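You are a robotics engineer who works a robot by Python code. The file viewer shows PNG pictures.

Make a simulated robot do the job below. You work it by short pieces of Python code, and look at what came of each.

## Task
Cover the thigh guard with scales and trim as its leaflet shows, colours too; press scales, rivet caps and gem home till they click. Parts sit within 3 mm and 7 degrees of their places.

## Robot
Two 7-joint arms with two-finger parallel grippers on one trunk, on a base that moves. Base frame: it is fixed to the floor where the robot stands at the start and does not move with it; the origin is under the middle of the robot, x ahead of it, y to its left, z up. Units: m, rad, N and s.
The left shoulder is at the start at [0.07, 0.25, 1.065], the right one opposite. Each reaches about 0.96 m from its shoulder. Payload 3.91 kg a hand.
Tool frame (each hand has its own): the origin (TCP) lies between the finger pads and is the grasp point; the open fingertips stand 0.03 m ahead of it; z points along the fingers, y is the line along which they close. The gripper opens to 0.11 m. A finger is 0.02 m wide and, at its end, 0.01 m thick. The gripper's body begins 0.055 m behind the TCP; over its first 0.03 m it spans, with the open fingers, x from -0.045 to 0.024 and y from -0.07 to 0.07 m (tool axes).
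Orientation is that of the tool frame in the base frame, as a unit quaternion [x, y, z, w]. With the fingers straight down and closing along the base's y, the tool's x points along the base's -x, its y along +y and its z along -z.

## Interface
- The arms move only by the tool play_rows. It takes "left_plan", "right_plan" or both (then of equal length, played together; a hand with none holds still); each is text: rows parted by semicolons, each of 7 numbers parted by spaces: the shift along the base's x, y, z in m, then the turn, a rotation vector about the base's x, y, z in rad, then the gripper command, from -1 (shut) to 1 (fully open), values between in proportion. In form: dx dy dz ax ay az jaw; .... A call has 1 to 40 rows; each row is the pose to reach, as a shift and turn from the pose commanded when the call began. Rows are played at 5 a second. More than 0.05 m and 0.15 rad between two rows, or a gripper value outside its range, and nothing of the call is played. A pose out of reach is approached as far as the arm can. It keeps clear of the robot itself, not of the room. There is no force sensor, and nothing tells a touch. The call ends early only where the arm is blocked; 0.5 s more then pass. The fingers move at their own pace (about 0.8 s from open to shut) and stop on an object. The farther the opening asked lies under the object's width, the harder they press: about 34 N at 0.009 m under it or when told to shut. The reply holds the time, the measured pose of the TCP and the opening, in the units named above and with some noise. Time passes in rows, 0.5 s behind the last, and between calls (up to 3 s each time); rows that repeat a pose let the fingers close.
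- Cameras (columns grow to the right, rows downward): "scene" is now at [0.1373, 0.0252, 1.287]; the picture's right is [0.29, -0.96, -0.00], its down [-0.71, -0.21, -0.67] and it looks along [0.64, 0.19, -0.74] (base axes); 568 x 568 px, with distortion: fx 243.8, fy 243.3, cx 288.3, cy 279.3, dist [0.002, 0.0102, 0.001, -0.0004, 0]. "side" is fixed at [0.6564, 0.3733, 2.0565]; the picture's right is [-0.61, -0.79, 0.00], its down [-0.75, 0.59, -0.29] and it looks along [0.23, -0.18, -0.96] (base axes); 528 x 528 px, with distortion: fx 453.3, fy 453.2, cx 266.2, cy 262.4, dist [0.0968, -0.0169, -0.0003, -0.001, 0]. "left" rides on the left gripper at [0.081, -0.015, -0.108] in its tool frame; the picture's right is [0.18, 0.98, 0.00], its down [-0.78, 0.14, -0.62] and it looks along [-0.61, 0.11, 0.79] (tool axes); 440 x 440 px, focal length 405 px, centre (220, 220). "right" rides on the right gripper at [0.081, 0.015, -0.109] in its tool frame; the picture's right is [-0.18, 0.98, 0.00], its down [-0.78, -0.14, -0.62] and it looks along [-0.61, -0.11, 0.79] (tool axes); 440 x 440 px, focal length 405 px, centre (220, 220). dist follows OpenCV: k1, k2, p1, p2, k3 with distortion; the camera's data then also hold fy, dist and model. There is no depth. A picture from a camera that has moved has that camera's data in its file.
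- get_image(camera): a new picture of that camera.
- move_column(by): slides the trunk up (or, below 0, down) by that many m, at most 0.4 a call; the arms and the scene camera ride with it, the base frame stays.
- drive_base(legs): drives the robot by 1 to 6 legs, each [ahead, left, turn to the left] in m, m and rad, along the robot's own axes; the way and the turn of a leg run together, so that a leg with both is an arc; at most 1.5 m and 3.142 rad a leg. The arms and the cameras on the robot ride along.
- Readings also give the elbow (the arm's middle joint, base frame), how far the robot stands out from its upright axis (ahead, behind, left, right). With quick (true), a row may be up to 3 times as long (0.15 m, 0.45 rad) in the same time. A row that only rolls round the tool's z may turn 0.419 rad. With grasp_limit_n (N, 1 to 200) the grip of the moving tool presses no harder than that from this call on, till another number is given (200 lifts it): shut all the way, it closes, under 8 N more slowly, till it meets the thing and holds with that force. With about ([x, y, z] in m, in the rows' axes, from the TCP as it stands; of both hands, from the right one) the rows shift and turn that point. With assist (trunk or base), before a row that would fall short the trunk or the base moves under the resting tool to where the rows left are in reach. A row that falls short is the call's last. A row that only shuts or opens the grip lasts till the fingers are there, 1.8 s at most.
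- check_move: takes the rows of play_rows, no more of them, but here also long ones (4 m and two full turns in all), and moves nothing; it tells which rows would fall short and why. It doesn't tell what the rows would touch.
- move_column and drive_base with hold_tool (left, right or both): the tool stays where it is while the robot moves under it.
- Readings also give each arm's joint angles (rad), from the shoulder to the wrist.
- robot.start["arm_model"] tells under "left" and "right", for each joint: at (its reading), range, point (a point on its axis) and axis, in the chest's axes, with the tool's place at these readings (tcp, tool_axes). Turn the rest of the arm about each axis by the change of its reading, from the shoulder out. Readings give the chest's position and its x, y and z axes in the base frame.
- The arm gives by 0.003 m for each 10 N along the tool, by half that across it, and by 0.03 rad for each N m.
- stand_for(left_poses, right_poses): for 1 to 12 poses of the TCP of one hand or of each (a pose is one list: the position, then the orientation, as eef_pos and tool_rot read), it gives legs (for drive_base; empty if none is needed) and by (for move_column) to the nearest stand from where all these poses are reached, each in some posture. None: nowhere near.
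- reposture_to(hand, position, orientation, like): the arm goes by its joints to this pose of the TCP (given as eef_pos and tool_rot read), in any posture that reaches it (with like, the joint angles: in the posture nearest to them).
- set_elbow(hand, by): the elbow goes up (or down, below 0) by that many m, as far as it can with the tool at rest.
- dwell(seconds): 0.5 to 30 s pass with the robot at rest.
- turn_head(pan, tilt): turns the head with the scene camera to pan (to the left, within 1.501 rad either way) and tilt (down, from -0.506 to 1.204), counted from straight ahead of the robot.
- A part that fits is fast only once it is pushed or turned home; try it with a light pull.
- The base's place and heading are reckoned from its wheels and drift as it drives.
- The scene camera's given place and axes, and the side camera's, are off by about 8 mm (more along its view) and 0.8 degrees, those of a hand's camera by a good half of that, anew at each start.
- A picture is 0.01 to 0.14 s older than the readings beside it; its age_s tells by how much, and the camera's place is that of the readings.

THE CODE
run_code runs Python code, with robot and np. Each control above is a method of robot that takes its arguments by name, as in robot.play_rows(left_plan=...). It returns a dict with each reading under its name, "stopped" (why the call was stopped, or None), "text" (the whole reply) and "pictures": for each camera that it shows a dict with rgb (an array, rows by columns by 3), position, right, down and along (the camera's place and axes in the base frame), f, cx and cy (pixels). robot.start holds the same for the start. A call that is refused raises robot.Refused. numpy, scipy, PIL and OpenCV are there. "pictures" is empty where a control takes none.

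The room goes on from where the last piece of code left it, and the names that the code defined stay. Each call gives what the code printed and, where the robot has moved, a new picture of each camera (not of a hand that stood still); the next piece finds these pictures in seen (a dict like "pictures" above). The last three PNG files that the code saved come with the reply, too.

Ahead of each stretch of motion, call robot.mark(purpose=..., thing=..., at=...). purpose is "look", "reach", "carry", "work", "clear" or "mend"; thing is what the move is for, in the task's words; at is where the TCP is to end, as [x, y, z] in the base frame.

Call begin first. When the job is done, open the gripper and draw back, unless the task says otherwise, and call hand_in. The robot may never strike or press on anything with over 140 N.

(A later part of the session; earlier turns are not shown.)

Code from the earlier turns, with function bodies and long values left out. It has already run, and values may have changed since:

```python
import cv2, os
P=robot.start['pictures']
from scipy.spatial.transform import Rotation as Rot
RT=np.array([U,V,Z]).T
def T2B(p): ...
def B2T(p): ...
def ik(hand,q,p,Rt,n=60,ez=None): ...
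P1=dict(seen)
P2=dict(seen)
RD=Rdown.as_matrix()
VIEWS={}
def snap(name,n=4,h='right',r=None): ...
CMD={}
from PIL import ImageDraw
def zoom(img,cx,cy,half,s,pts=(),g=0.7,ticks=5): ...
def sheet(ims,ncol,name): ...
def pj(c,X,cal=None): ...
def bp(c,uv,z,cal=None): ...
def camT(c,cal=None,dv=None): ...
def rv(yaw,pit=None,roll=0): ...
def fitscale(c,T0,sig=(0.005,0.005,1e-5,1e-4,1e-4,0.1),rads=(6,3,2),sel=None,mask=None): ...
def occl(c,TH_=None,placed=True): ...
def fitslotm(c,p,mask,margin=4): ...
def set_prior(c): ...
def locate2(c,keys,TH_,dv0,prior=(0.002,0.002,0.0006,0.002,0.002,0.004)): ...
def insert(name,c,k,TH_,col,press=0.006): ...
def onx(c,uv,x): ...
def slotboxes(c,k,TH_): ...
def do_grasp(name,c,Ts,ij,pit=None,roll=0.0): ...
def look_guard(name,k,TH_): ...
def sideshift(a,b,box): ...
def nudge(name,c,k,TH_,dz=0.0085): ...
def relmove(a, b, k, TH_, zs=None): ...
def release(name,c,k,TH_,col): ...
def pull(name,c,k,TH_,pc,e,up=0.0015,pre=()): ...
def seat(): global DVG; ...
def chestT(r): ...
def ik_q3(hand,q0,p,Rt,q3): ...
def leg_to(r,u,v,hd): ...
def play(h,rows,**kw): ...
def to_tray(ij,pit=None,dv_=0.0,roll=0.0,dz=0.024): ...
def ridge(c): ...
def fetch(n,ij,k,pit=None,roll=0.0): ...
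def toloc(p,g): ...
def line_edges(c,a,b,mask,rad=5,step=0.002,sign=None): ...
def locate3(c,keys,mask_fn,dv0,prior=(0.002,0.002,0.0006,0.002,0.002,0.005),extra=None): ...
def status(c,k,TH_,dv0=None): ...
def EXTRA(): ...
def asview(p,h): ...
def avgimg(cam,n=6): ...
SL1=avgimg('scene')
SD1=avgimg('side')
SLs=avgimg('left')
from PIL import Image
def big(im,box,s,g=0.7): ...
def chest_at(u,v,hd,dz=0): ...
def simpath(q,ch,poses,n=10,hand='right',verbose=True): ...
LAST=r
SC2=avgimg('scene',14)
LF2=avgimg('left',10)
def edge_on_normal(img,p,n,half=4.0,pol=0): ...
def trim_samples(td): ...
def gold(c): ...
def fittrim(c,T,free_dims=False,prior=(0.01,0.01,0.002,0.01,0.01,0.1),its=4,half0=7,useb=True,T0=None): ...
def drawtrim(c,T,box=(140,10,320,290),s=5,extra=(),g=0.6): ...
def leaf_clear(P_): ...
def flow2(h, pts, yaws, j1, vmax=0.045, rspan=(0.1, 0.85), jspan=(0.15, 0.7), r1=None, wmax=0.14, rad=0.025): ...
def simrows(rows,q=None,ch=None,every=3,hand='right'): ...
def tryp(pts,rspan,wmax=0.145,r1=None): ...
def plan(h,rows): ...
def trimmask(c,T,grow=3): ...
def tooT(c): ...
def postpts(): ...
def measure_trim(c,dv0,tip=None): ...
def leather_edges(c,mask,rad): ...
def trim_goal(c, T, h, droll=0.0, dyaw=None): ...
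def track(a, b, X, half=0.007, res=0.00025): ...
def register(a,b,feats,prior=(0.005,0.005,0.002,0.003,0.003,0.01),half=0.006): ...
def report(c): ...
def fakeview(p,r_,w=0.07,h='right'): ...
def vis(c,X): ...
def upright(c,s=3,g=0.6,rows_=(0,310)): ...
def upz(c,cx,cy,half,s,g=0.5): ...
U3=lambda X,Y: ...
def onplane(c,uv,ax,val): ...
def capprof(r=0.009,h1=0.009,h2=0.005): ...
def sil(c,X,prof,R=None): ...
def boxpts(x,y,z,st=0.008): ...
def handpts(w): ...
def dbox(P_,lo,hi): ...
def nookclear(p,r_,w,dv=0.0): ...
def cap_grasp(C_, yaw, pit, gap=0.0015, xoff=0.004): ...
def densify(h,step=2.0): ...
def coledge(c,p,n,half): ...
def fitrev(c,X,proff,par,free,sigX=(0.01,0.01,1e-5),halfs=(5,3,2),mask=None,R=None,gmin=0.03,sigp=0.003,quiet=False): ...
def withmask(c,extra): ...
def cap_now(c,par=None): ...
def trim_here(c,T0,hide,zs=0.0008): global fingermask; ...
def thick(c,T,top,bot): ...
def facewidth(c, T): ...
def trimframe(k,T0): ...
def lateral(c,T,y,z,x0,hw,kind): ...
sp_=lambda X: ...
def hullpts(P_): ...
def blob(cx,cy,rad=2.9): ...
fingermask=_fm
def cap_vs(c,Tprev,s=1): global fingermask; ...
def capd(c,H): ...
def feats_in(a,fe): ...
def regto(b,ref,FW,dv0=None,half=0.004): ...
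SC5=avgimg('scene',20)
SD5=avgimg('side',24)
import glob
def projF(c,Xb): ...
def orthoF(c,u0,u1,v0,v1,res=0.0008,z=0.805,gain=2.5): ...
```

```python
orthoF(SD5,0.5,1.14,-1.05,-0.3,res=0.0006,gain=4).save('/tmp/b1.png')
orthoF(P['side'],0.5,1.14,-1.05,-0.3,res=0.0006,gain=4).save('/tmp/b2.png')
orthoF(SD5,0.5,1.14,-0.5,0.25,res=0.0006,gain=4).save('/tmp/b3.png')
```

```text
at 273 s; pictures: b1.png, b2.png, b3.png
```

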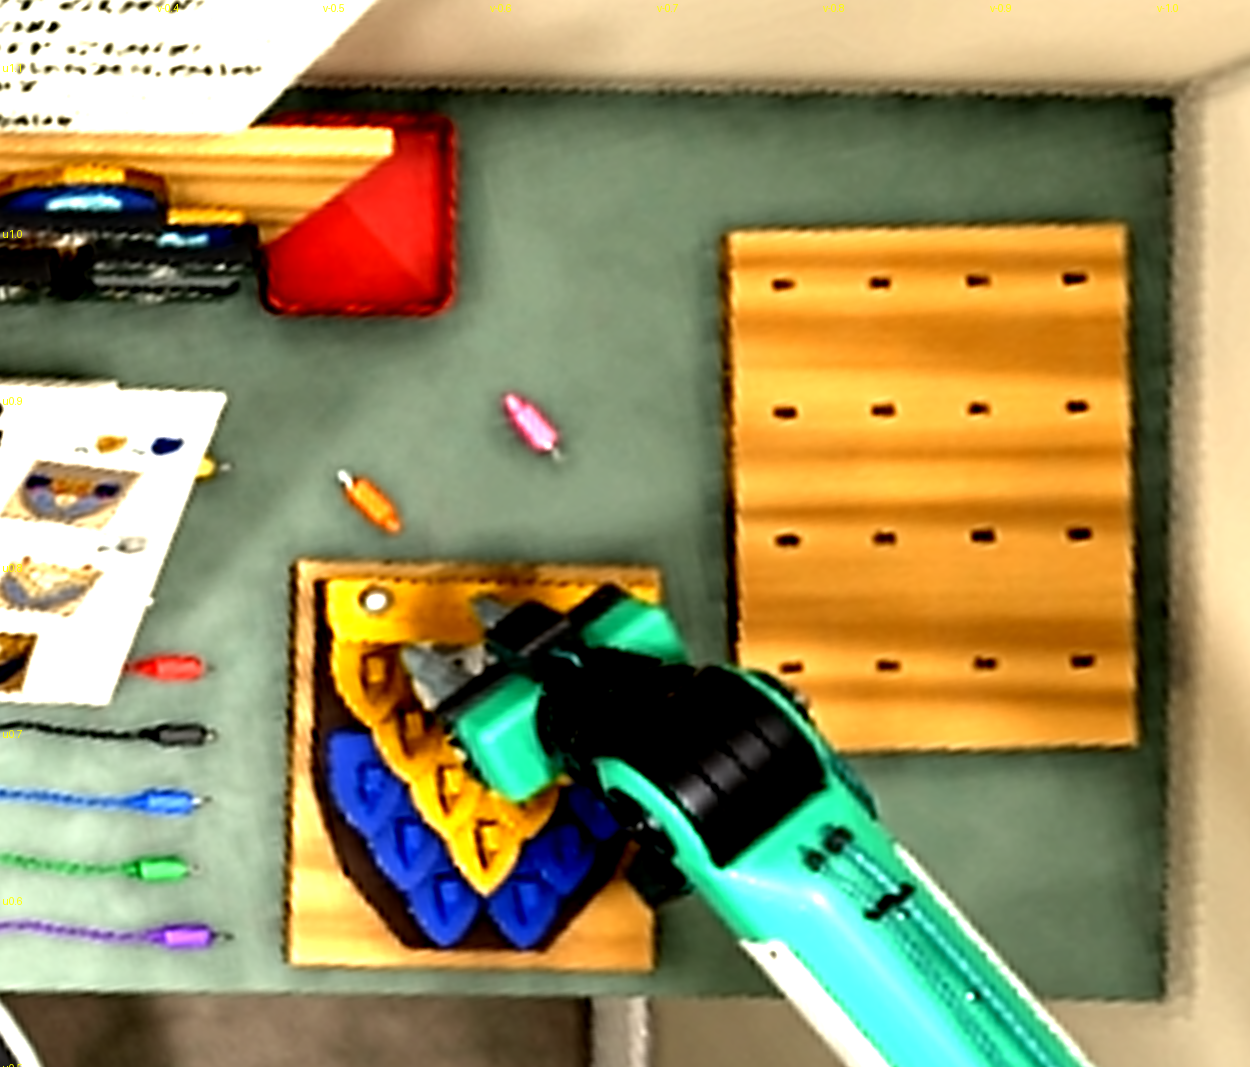

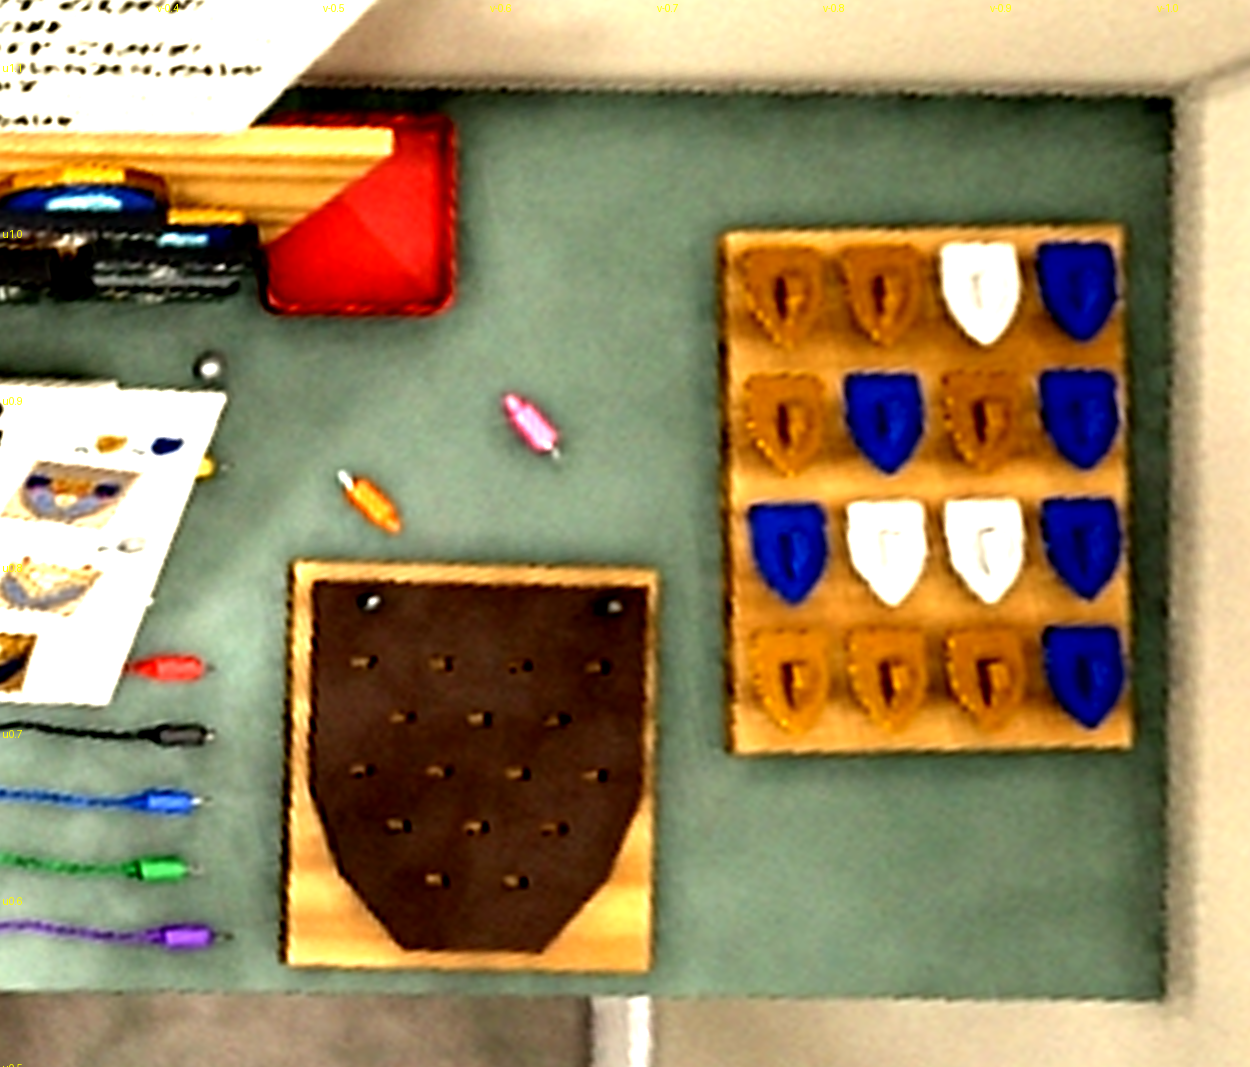

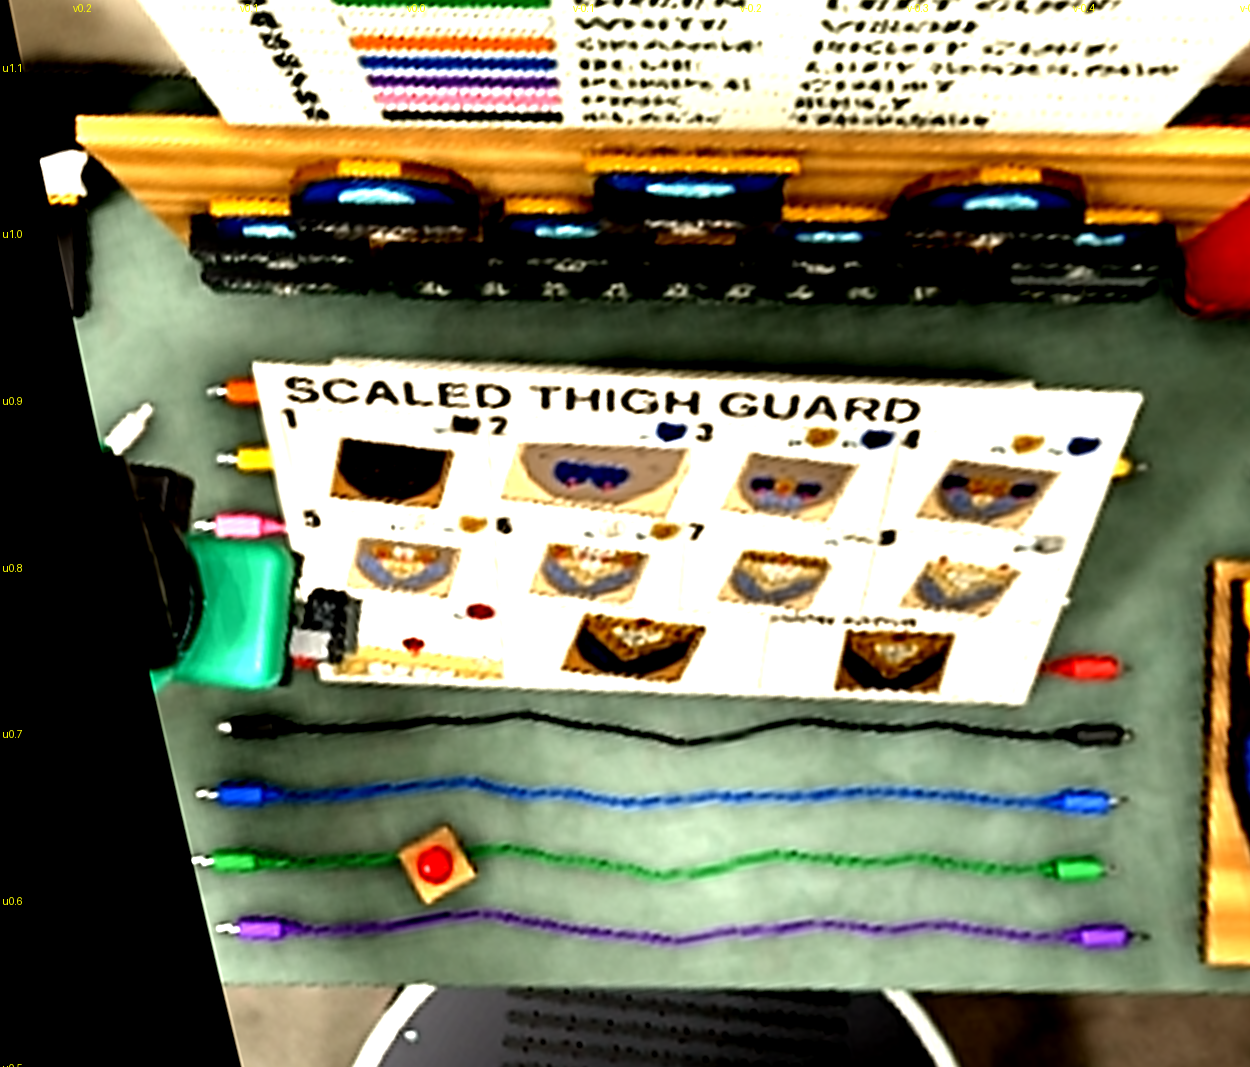

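```python
A_=np.array([[u,v,0.808] for u in np.arange(0.76,0.91,0.02) for v in(-0.03,0.0,0.03)])
B_=np.array([[u,v,0.808] for u in np.arange(0.56,1.08,0.03) for v in np.arange(0.45,0.96,0.03)])
def cover(c,X,leaf=False):
    uv=pj(c,X);m=fingermask(c);o,R=camT(c);ok=(uv.min(1)>3)&(uv.max(1)<436)&(((X-o)@R)[:,2]>0)
    ok[ok]&=~m[uv[ok,1].astype(int),uv[ok,0].astype(int)]
    if leaf:
        f=(0.05-X[:,1])/(o[1]-X[:,1]);Q=X+f[:,None]*(o-X);ok&=(Q[:,2]<0.8+(Q[:,0]-0.72)*1.7)&(o[1]>0.05)
    return ok
best=[]
qL=np.array(LAST['left_joint angles']);pcs,Rcs=chestT(LAST)
for u in(0.6,0.66,0.72,0.78):
  for v in(0.3,0.4,0.5,0.6,0.7):
    for yw in(-1.2,-0.8,-0.4,0,0.4,0.8,1.3):
      for pt_ in(0,-0.15):
        for w in(0.11,0.0):
            c=fakeview([u,v,1.27],rv(yw,pt_),w,'left');best.append((cover(c,A_,True).mean(),cover(c,B_).mean(),u,v,yw,pt_,w))
best=np.array(best);np.set_printoptions(suppress=True)
print(best[np.argsort(-(best[:,0]+best[:,1]))[:8]]);print(best[np.argsort(-best[:,1])[:6]]);print(best[np.argsort(-best[:,0]-0.01*best[:,1])[:6]])
```

```text
[[ 0.8333  0.3529  0.66    0.6    -0.8    -0.15    0.    ]
 [ 0.7083  0.3922  0.6     0.4    -0.4     0.      0.    ]
 [ 0.875   0.2124  0.66    0.5    -0.8    -0.15    0.    ]
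 [ 0.8333  0.2484  0.6     0.5    -0.8    -0.15    0.    ]
 [ 0.875   0.1732  0.72    0.5    -0.8    -0.15    0.    ]
 [ 0.7917  0.232   0.6     0.5    -0.8    -0.15    0.11  ]
 [ 0.9583  0.0621  0.78    0.5    -1.2    -0.15    0.11  ]
 [ 0.9583  0.0621  0.78    0.5    -1.2    -0.15    0.    ]]
[[ 0.      0.8987  0.78    0.3     1.3    -0.15    0.11  ]
 [ 0.      0.8725  0.72    0.3     1.3    -0.15    0.11  ]
 [ 0.      0.8595  0.78    0.4     1.3    -0.15    0.11  ]
 [ 0.      0.8562  0.66    0.4     0.8    -0.15    0.11  ]
 [ 0.      0.8529  0.72    0.4     1.3    -0.15    0.11  ]
 [ 0.      0.8333  0.6     0.4     0.8    -0.15    0.11  ]]
[[ 0.9583  0.0621  0.78    0.5    -1.2    -0.15    0.11  ]
 [ 0.9583  0.0621  0.78    0.5    -1.2    -0.15    0.    ]
 [ 0.875   0.2124  0.66    0.5    -0.8    -0.15    0.    ]
 [ 0.875   0.1732  0.72    0.5    -0.8    -0.15    0.    ]
 [ 0.875   0.1176  0.78    0.4    -0.8     0.      0.    ]
 [ 0.875   0.085   0.66    0.5    -1.2    -0.15    0.11  ]]
at 273 s; pictures: none, as the robot has not moved
```

```python
def readpose(r,h):
    return B2T(r[h+'_eef_pos']),Rot.from_matrix(RT.T@Rot.from_quat(r[h+'_tool_rot']).as_matrix()@RD.T).as_rotvec()
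p,rr=readpose(LAST,'left');CMD['left']=[p,rr,1.0];print(CMD['left'])
pT=np.array([0.72,0.34,1.26]);rT=rv(1.25,-0.15)
rows=flow2('left',[pT],(-0.1,1.25),1.0,rspan=(0.0,1.0),r1=rT)
simrows(rows,hand='left');ck=robot.check_move(left_plan=plan('left',rows));print(ck['text'][:300])
if 'every row' in ck['text']:
    robot.mark(purpose='look',thing='second rivet cap',at=list(map(float,T2B(pT))))
    r=play('left',rows)
    c=snap('L1',10,h='left');upright(c,3,0.7,(0,290)).save('/tmp/o.png')
```

```text
[array([0.7631, 0.0386, 1.275 ]), array([ 0. ,  0. , -0.1]), 1.0]
1 [0.762 0.046 1.275] e 0.0000 [ 1.77  0.91 -1.18  1.99  1.92 -2.    1.29] elbow [0.648 0.36  1.304]
4 [0.753 0.108 1.272] e 0.0000 [ 1.79  1.08 -1.2   2.04  1.89 -2.01  1.5 ] elbow [0.599 0.404 1.298]
7 [0.735 0.232 1.265] e 0.0000 [ 2.03  1.38 -1.47  2.04  1.83 -2.01  1.5 ] elbow [0.491 0.46  1.291]
10 [0.723 0.321 1.261] e 0.0036 [ 2.95  1.49 -2.43  1.98  1.73 -2.01  1.58] elbow [0.43  0.475 1.288]
12 [0.72 0.34 1.26] e 0.0144 [ 2.95  1.5  -2.43  1.96  1.69 -2.01  1.76] elbow [0.429 0.476 1.284]
left hand would fall short: row 10, 11, 12 (row 10: joint 1, 6 at its end (1 is at the shoulder); short by 0.006 m and 0.035 rad; another posture of the arm reaches the last pose; with assist the robot looks for a place from which the rows are in reach)
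at 273 s; pictures: scene, side
```

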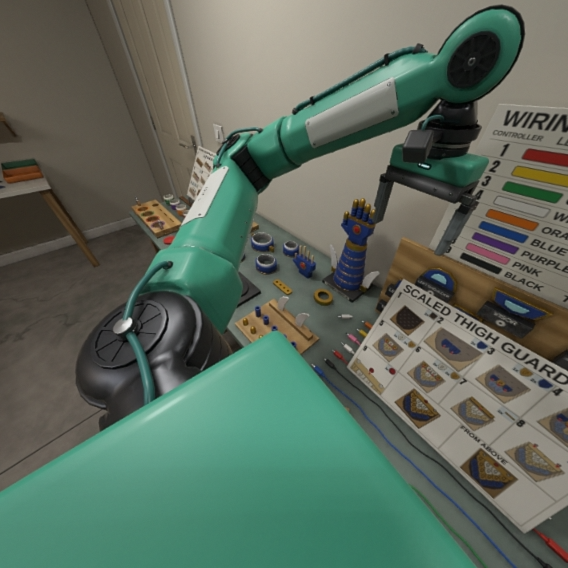

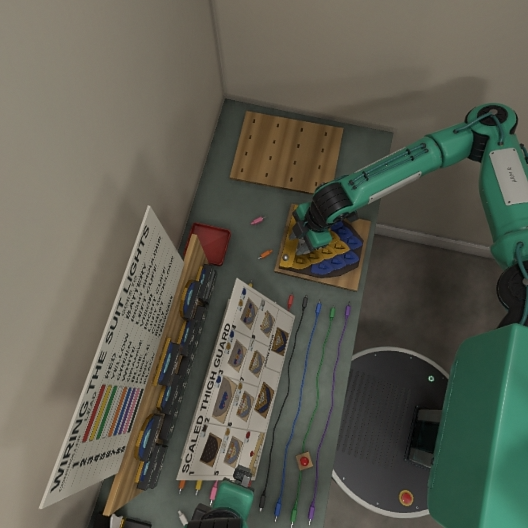

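```python
res_=[]
pcs,Rcs=chestT(LAST)
for u in(0.68,0.75):
  for v in(0.25,0.33,0.42):
    for z in(1.14,1.2):
      for yw in(0.8,1.05,1.3):
        for pt_ in(-0.15,-0.3):
            c=fakeview([u,v,z],rv(yw,pt_),0.11,'left');cv_=cover(c,B_).mean()
            if cv_<0.7:continue
            rows=flow2('left',[[u,v,z]],(-0.1,yw),1.0,rspan=(0.0,1.0),r1=rv(yw,pt_));q=qL.copy();mx=0
            for p,R,j in rows:
                q,e,pts=ik('left',q,Rcs.T@(p-pcs),Rcs.T@R.as_matrix()@RD,n=20);mx=max(mx,e)
            res_.append((cv_,mx,u,v,z,yw,pt_,q[0],q[1],q[5]))
res_=np.array(res_);ok=res_[res_[:,1]<0.001];print(np.round(ok[np.argsort(-ok[:,0])[:10]],2))
```

```text
[[ 0.94  0.    0.75  0.25  1.2   1.3  -0.3   1.89  1.38 -2.01]
 [ 0.91  0.    0.75  0.33  1.2   1.3  -0.3   1.67  1.51 -2.01]
 [ 0.89  0.    0.68  0.25  1.2   1.3  -0.3   2.58  1.49 -2.  ]
 [ 0.89  0.    0.68  0.33  1.2   1.05 -0.3   1.67  1.71 -1.95]
 [ 0.87  0.    0.68  0.33  1.2   1.3  -0.3   1.48  1.67 -2.  ]
 [ 0.87  0.    0.75  0.33  1.14  1.3  -0.3   1.56  1.55 -1.86]
 [ 0.87  0.    0.68  0.25  1.2   1.05 -0.3   1.83  1.54 -2.01]
 [ 0.84  0.    0.75  0.33  1.2   1.05 -0.3   1.65  1.55 -1.93]
 [ 0.83  0.    0.75  0.25  1.2   1.05 -0.3   1.68  1.4  -1.99]
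 [ 0.81  0.    0.68  0.33  1.14  1.05 -0.3   1.56  1.76 -1.78]]
at 273 s; pictures: none, as the robot has not moved
```

```python
pT=np.array([0.75,0.30,1.18]);rT=rv(1.27,-0.3)
rows=flow2('left',[pT],(-0.1,1.27),1.0,rspan=(0.0,1.0),r1=rT)
simrows(rows,hand='left');ck=robot.check_move(left_plan=plan('left',rows));print(ck['text'][:300])
if 'every row' in ck['text']:
    robot.mark(purpose='look',thing='second rivet cap',at=list(map(float,T2B(pT))))
    r=play('left',rows)
    c=snap('L1',10,h='left');upright(c,3,0.7,(0,290)).save('/tmp/o.png')
```

```text
1 [0.763 0.046 1.272] e 0.0000 [ 1.77  0.92 -1.19  2.    1.9  -1.99  1.3 ] elbow [0.647 0.361 1.303]
4 [0.76  0.11  1.249] e 0.0000 [ 1.75  1.1  -1.21  2.09  1.8  -1.97  1.53] elbow [0.594 0.408 1.288]
7 [0.754 0.229 1.206] e 0.0000 [ 1.69  1.39 -1.26  2.13  1.62 -1.93  1.59] elbow [0.495 0.461 1.262]
10 [0.75  0.293 1.183] e 0.0000 [ 1.65  1.49 -1.3   2.11  1.48 -1.94  1.8 ] elbow [0.457 0.472 1.255]
11 [0.75 0.3  1.18] e 0.0000 [ 1.64  1.48 -1.31  2.1   1.46 -1.97  1.91] elbow [0.459 0.471 1.255]
every row is in reach
t 276.7 stopped None T [0.7475 0.3023 1.1818] w 0.1098 elbow [0.454 0.473 1.257] q [ 1.8   1.5  -1.46  2.11  1.47 -1.97  1.91] chest z 1.2442
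L1 tool [0.747  0.3004 1.1818] rot [ 0.1925 -0.2578  1.256 ] cmd-meas [ 2.9896 -0.3689 -1.7512] [-0.0021 -0.0006  0.004 ]
at 277 s; pictures: scene, left, side, o.png
```

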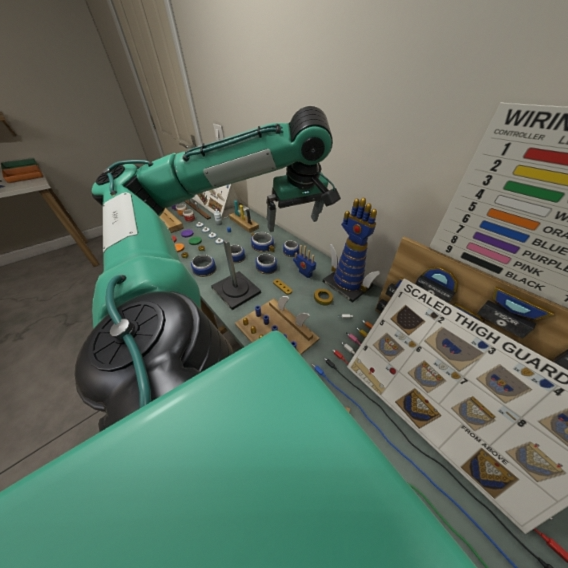

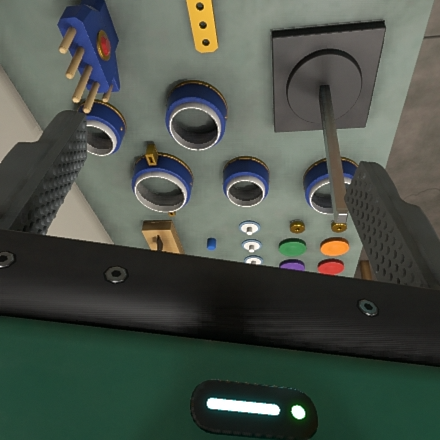

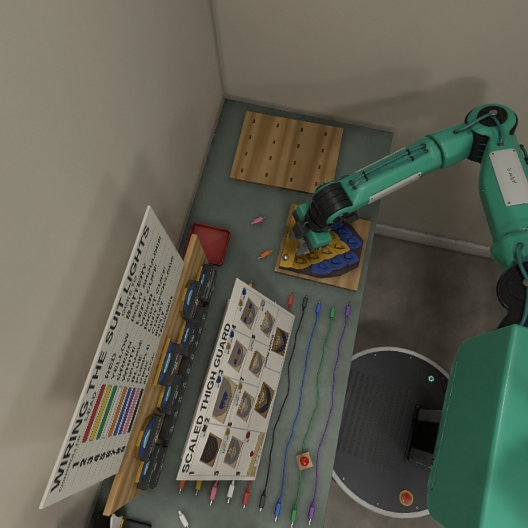

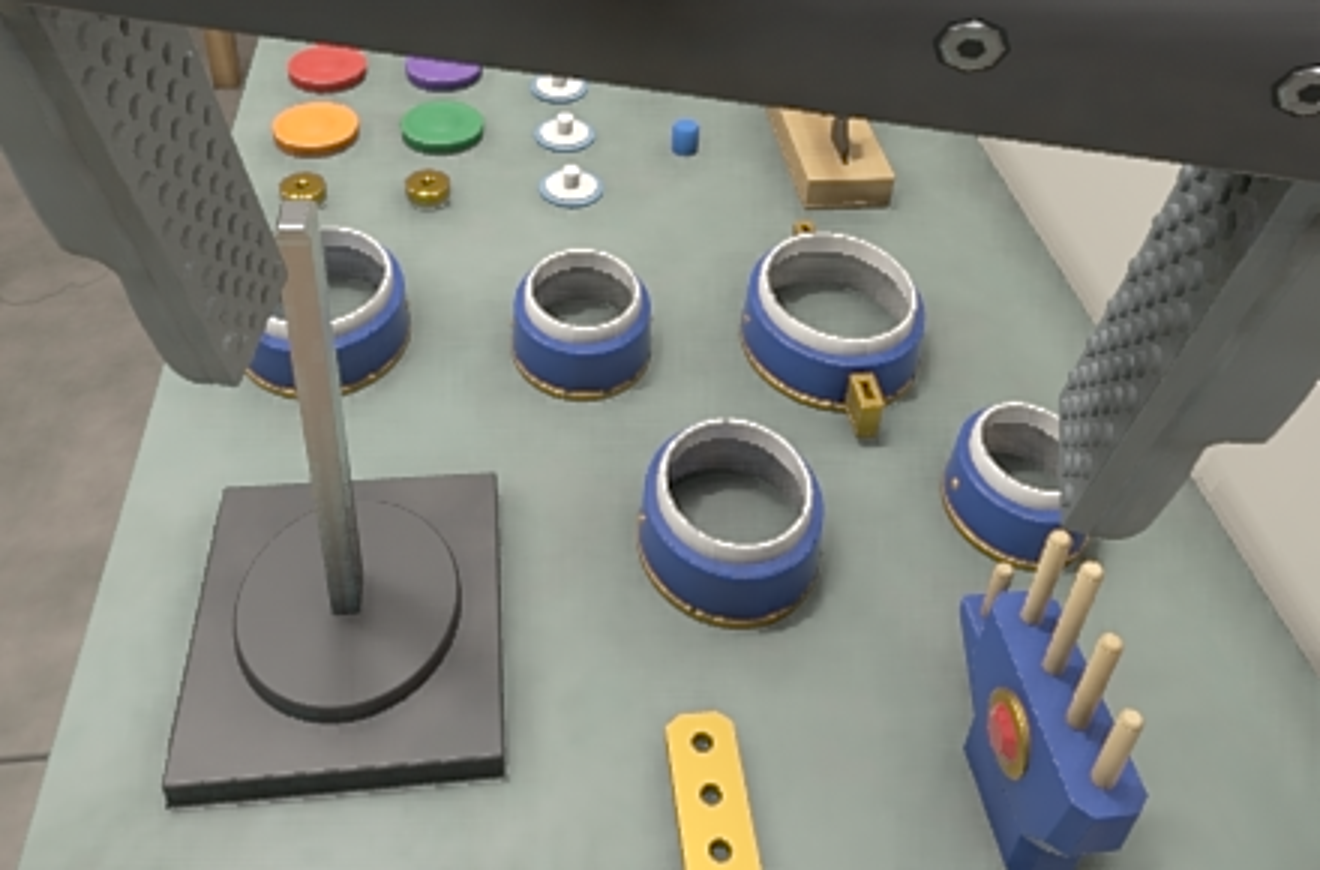

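```python
SC6=avgimg('scene',16)
big(SC6['rgb'],(130,170,330,350),7,0.65).save('/tmp/b1.png')
big(SC6['rgb'],(0,90,130,280),7,0.6).save('/tmp/b2.png')
r2=robot.turn_head(pan=-1.5,tilt=0.6)
SC7=avgimg('scene',12)
big(SC7['rgb'],(0,0,568,568),2,0.6).save('/tmp/b3.png')
```

```text
at 279 s; pictures: scene, side, b1.png, b2.png, b3.png
```

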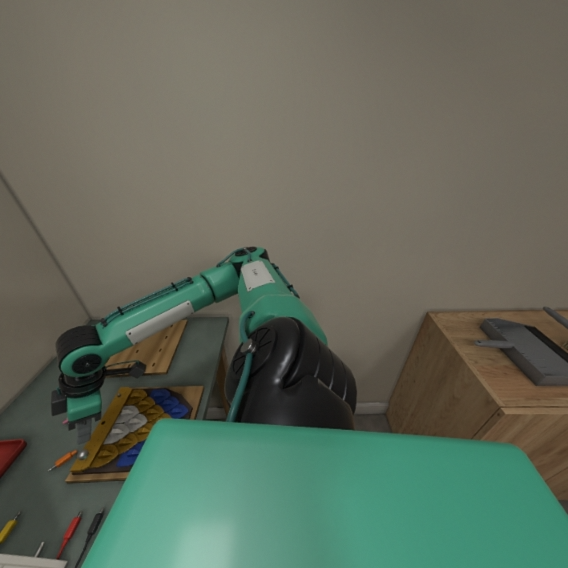

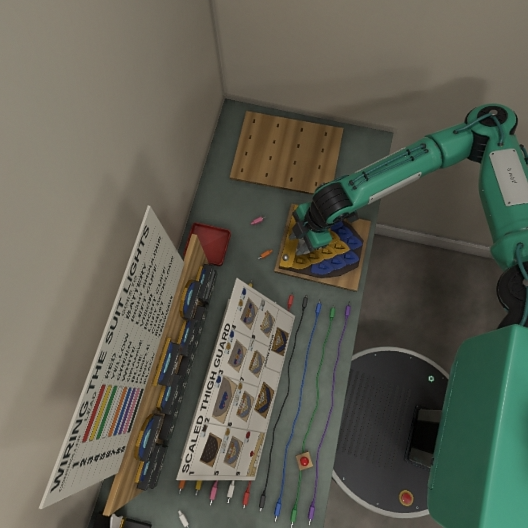

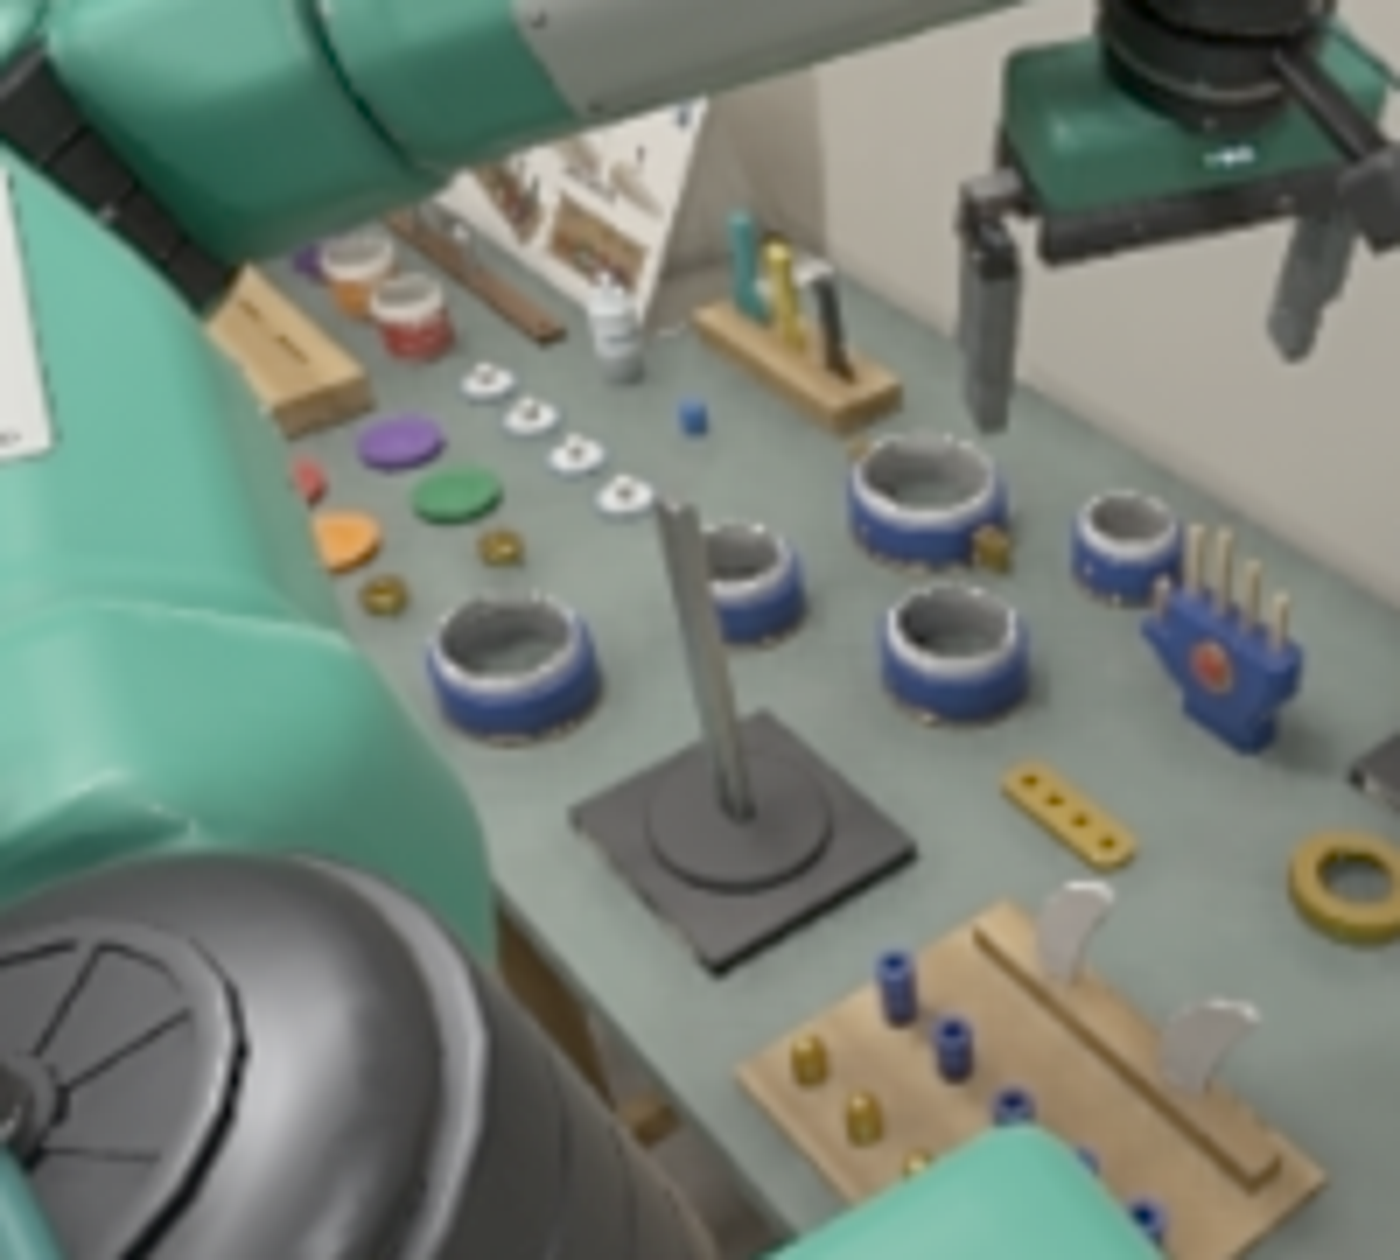

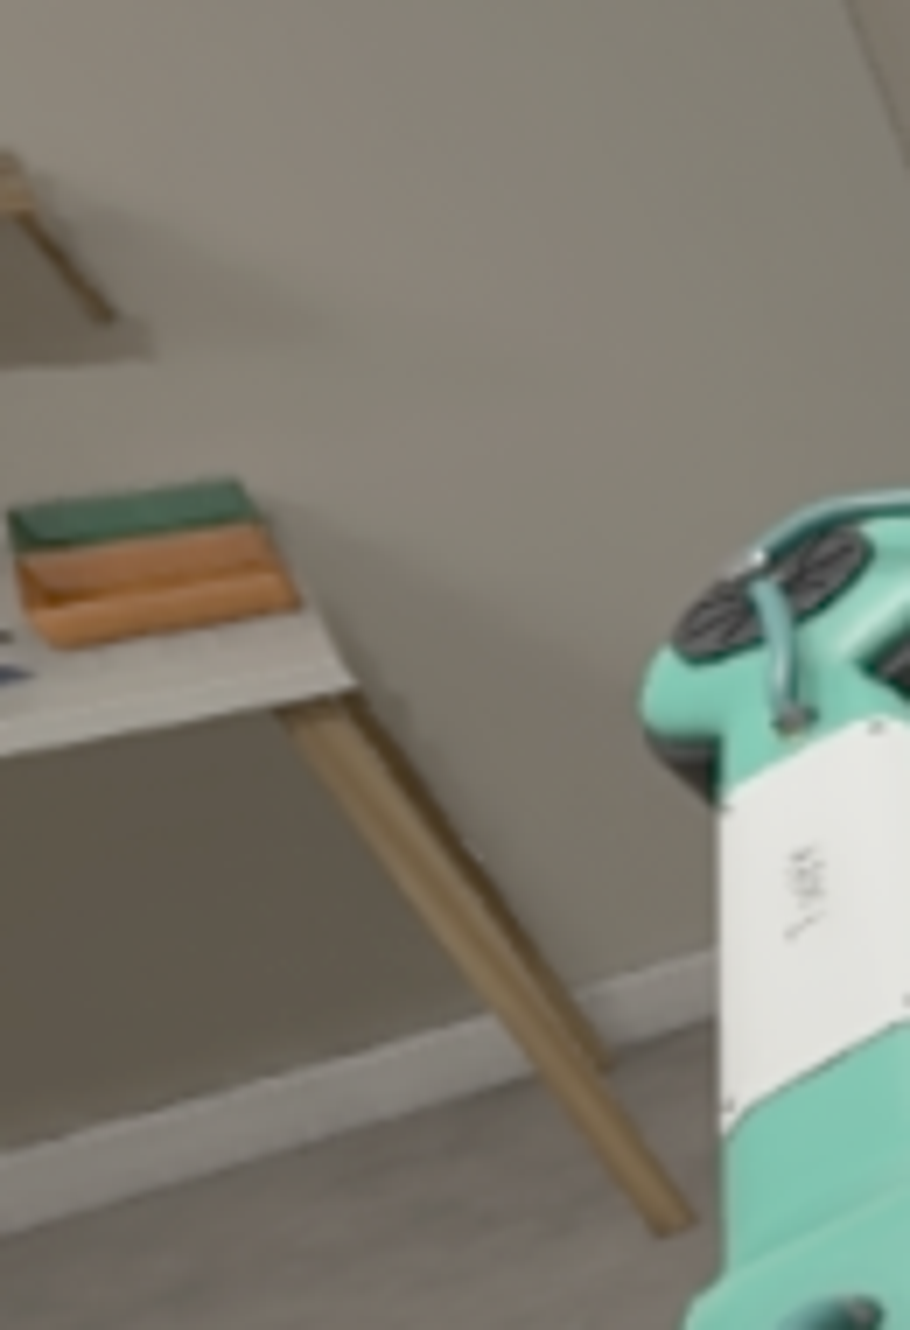

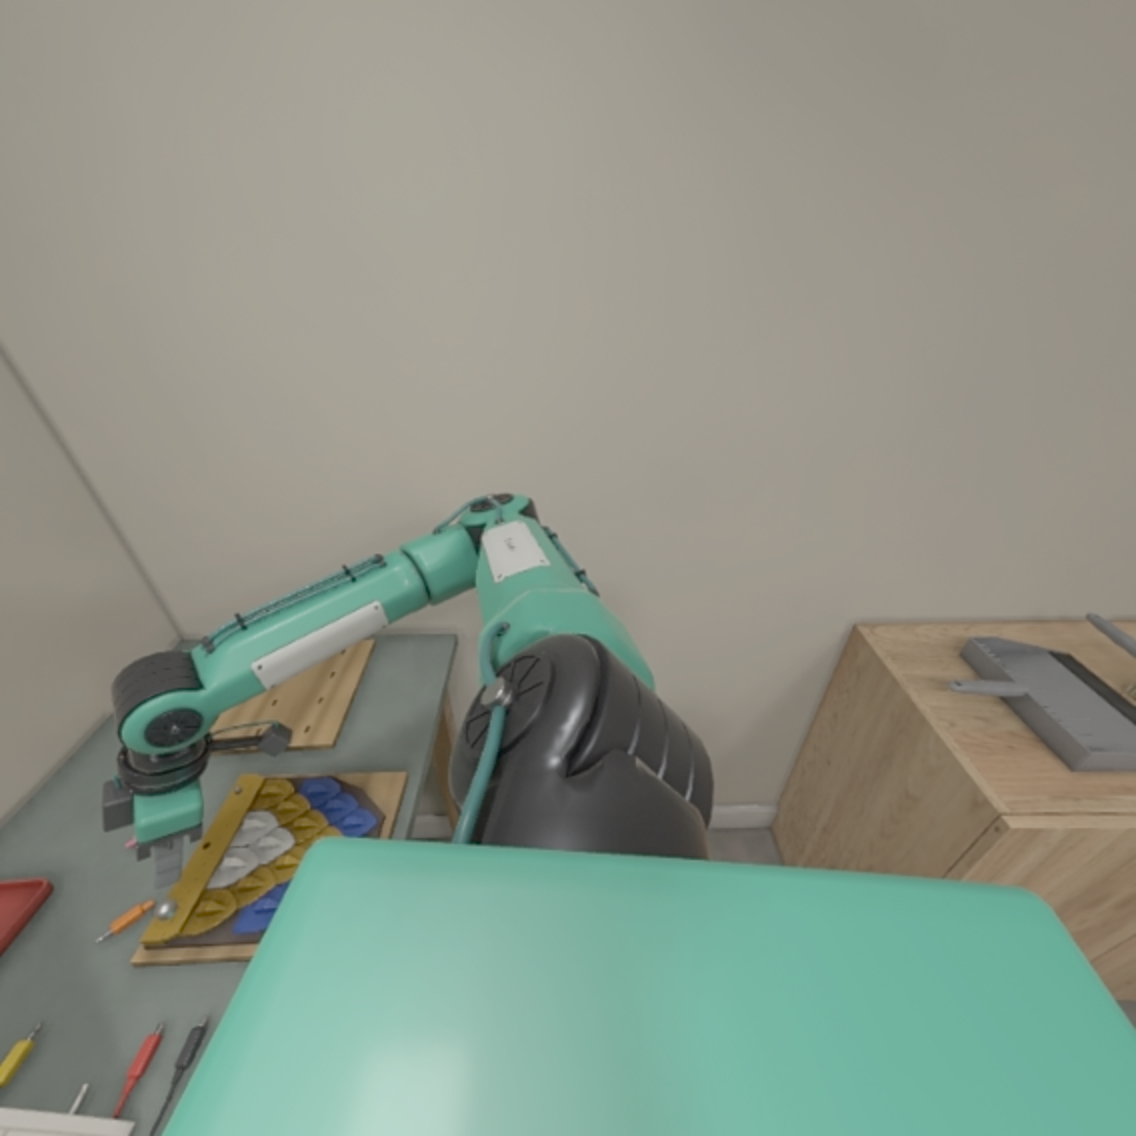

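```python
pT=np.array([0.81,0.28,1.11]);rT=rv(-1.3,-0.35)
c=fakeview(pT,rT,0.11,'left');print(camT(c)[0],cover(c,A_,True).mean(),vis(c,np.array([[1.04,0.1,0.8],[1.04,0.0,0.8],[0.96,-0.1,0.8]])))
rows=flow2('left',[[0.79,0.29,1.16],pT],(1.27,-1.3),1.0,rspan=(0.0,1.0),r1=rT)
simrows(rows,hand='left');ck=robot.check_move(left_plan=plan('left',rows));print(ck['text'][:300])
W=np.concatenate([p+handpts(0.11)@(R.as_matrix()@RD).T for p,R,j in rows])
print('gauntlet',dbox(W,(0.95,0.17,0.8),(1.09,0.4,1.25)),'stand',dbox(W,(0.64,0.53,0.8),(0.68,0.57,1.12)),'leaflet',dbox(W,(0.72,-0.38,0.8),(0.89,0.055,1.07)))
```

```text
[0.7654 0.3855 1.1847] 0.9583333333333334 [((338, 127), True), ((293, 171), True), ((216, 190), True)]
1 [0.751 0.3   1.179] e 0.0000 [ 1.79  1.5  -1.46  2.11  1.45 -1.92  1.78] elbow [0.452 0.474 1.257]
4 [0.758 0.298 1.176] e 0.0000 [ 1.79  1.54 -1.46  2.13  1.44 -1.79  1.37] elbow [0.434 0.477 1.253]
7 [0.774 0.294 1.168] e 0.0000 [ 1.77  1.57 -1.47  2.11  1.46 -1.65  0.94] elbow [0.424 0.479 1.251]
10 [0.792 0.288 1.15 ] e 0.0000 [ 1.75  1.58 -1.5   2.06  1.53 -1.5   0.5 ] elbow [0.421 0.479 1.249]
13 [0.803 0.284 1.129] e 0.0000 [ 1.71  1.58 -1.54  2.    1.63 -1.4   0.04] elbow [0.422 0.479 1.248]
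16 [0.808 0.281 1.115] e 0.0000 [ 1.69  1.55 -1.56  1.92  1.76 -1.38 -0.43] elbow [0.431 0.478 1.248]
19 [0.81 0.28 1.11] e 0.0000 [ 1.68  1.51 -1.57  1.83  1.87 -1.45 -0.88] elbow [0.449 0.475 1.249]
every row is in reach
gauntlet 0.06628813940678557 stand 0.15263166641040601 leaflet 0.16525438195928474
at 279 s; pictures: scene, side
```

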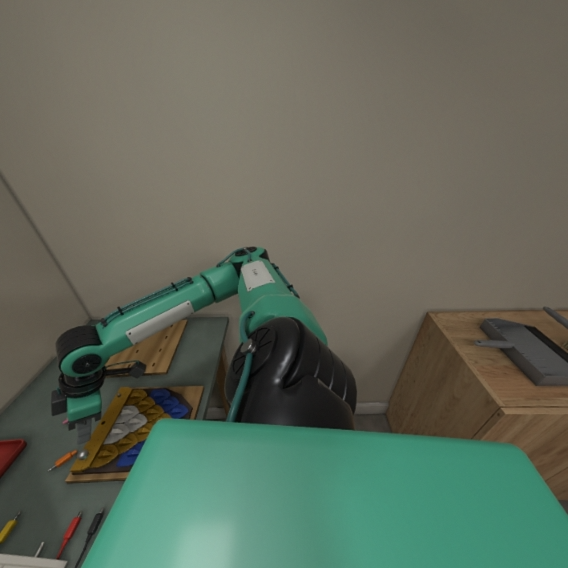

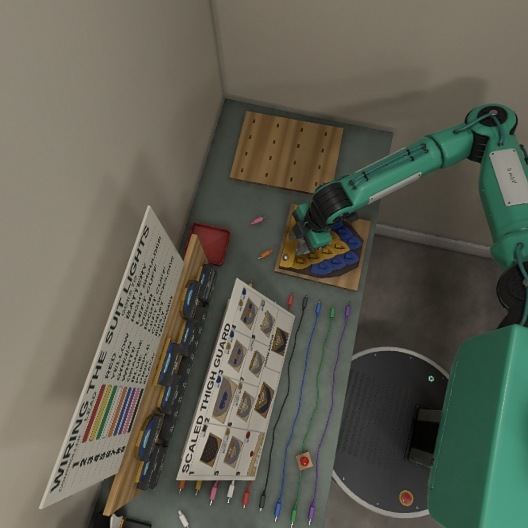

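```python
robot.mark(purpose='look',thing='second rivet cap',at=list(map(float,T2B(pT))))
r=play('left',rows)
c=snap('L2',12,h='left');upright(c,3,0.65,(0,290)).save('/tmp/o.png')
```

```text
t 283.6 stopped None T [0.8074 0.2814 1.11  ] w 0.1098 elbow [0.443 0.478 1.249] q [ 1.55  1.52 -1.44  1.84  1.87 -1.46 -0.89] chest z 1.2465
L2 tool [0.8087 0.2802 1.11  ] rot [-0.2331 -0.3008 -1.2881] cmd-meas [ 1.2565 -0.153  -0.0053] [0.0058 0.0017 0.0021]
at 284 s; pictures: scene, left, side, o.png
```

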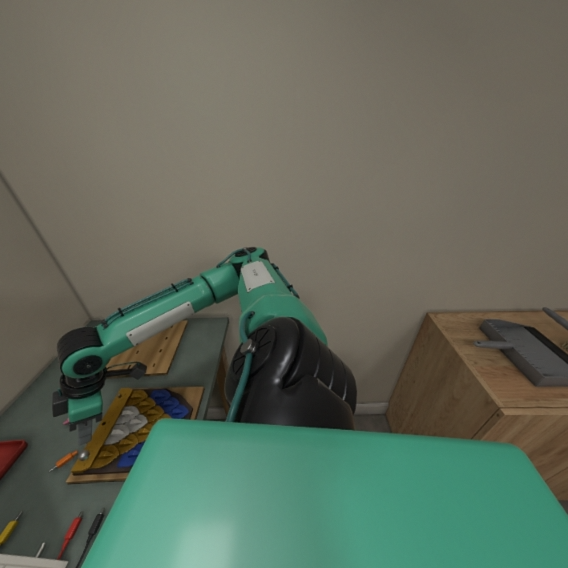

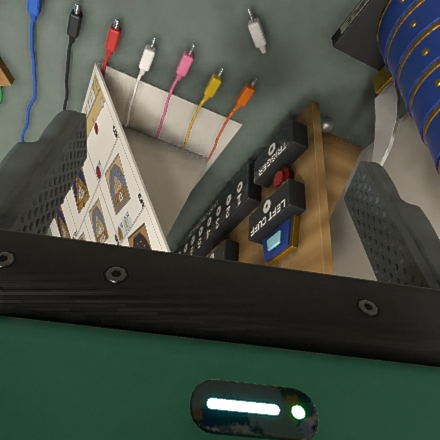

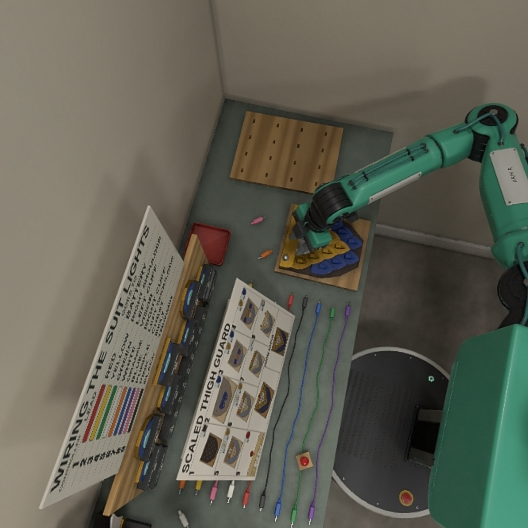

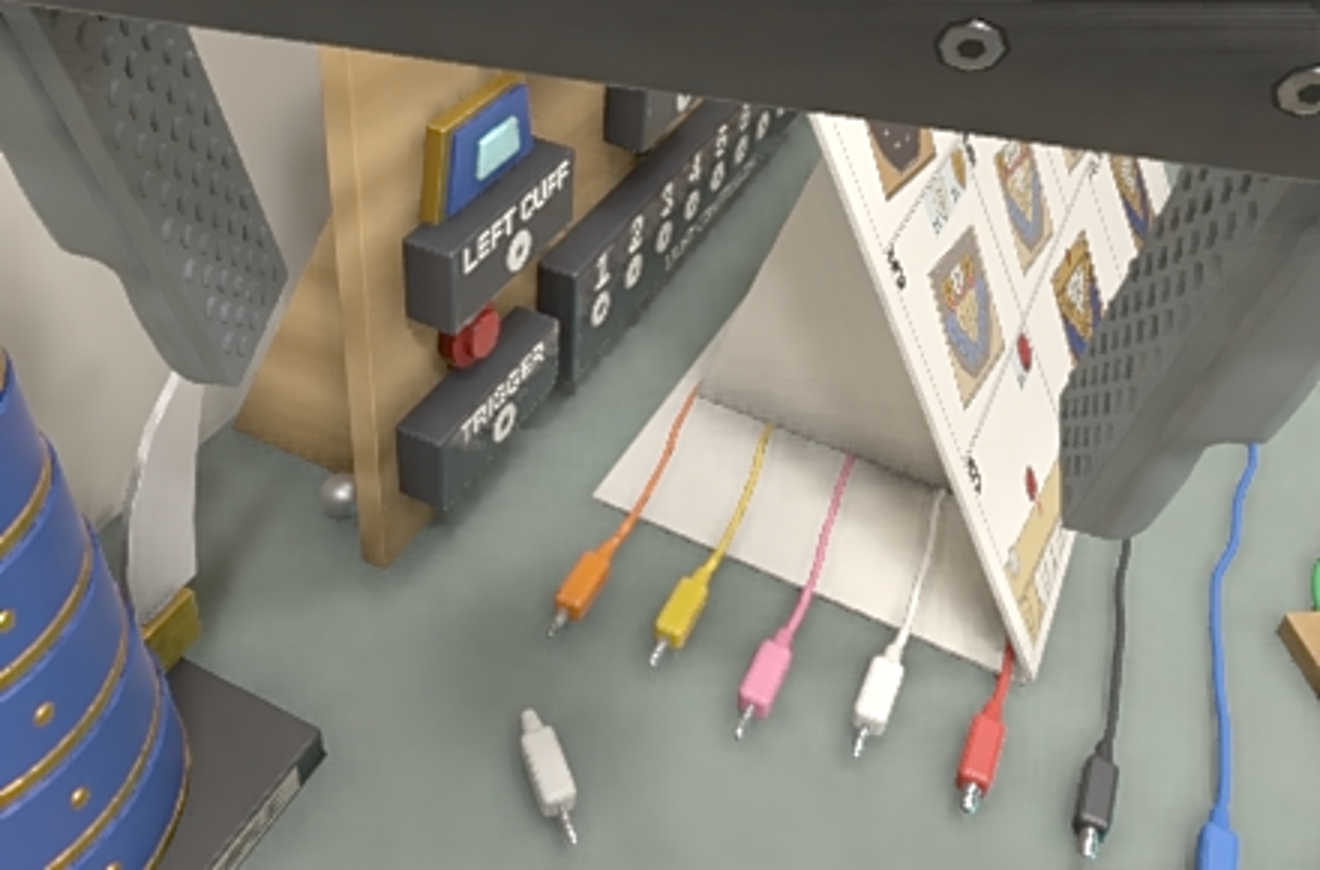

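```python
c=VIEWS['L2'];UL=lambda X,Y:np.array([439-(X-1)/3,289-(Y-1)/3])
LF2['hand']='left';LF2['w']=0.11
print('cam',camT(c)[0])
for nm,xy,z in [('cap',(339,505),0.803),('board FL foot',(386,568),0.8),('board BL foot',(361,560),0.8),('gusset wall end',(236,430),0.8),('gusset foot',(330,470),0.8),('wall foot',(205,440),0.8),('wall foot2',(100,528),0.8),('gaunt base corner',(325,752),0.8),('leaflet base corner',(594,496),0.803),('leaflet front corner',(1030,682),0.8),('orange tip',(550,634),0.805),('white plug tip',(573,841),0.805),('holder corner',(1280,632),0.812)]:
    print(nm,np.round(bp(c,UL(*xy),z),4))
sheet([upz(c,330,115,50,7,0.7),zoom(c['rgbf'],326.5,124,14,25,g=0.8).rotate(180)],2,'/tmp/z.png')
big(LF2['rgb'][::-1,::-1],(20,160,260,330),6,0.7).save('/tmp/b3.png')
SD6=avgimg('side',16)
big(SD6['rgb'],(70,440,200,528),10,0.6).save('/tmp/b2.png')
```

```text
cam [0.7649 0.3858 1.1842]
cap [1.0176 0.1013 0.803 ]
board FL foot [0.9825 0.1175 0.8   ]
board BL foot [0.9936 0.1189 0.8   ]
gusset wall end [1.0874 0.0841 0.8   ]
gusset foot [1.0356 0.0843 0.8   ]
wall foot [1.0947 0.0956 0.8   ]
wall foot2 [1.0951 0.1546 0.8   ]
gaunt base corner [0.9532 0.1932 0.8   ]
leaflet base corner [0.9267 0.0457 0.803 ]
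leaflet front corner [0.7394 0.0492 0.8   ]
orange tip [0.9075 0.1183 0.805 ]
white plug tip [0.8617 0.1848 0.805 ]
holder corner [ 0.6563 -0.0098  0.812 ]
at 284 s; pictures: z.png, b3.png, b2.png
```

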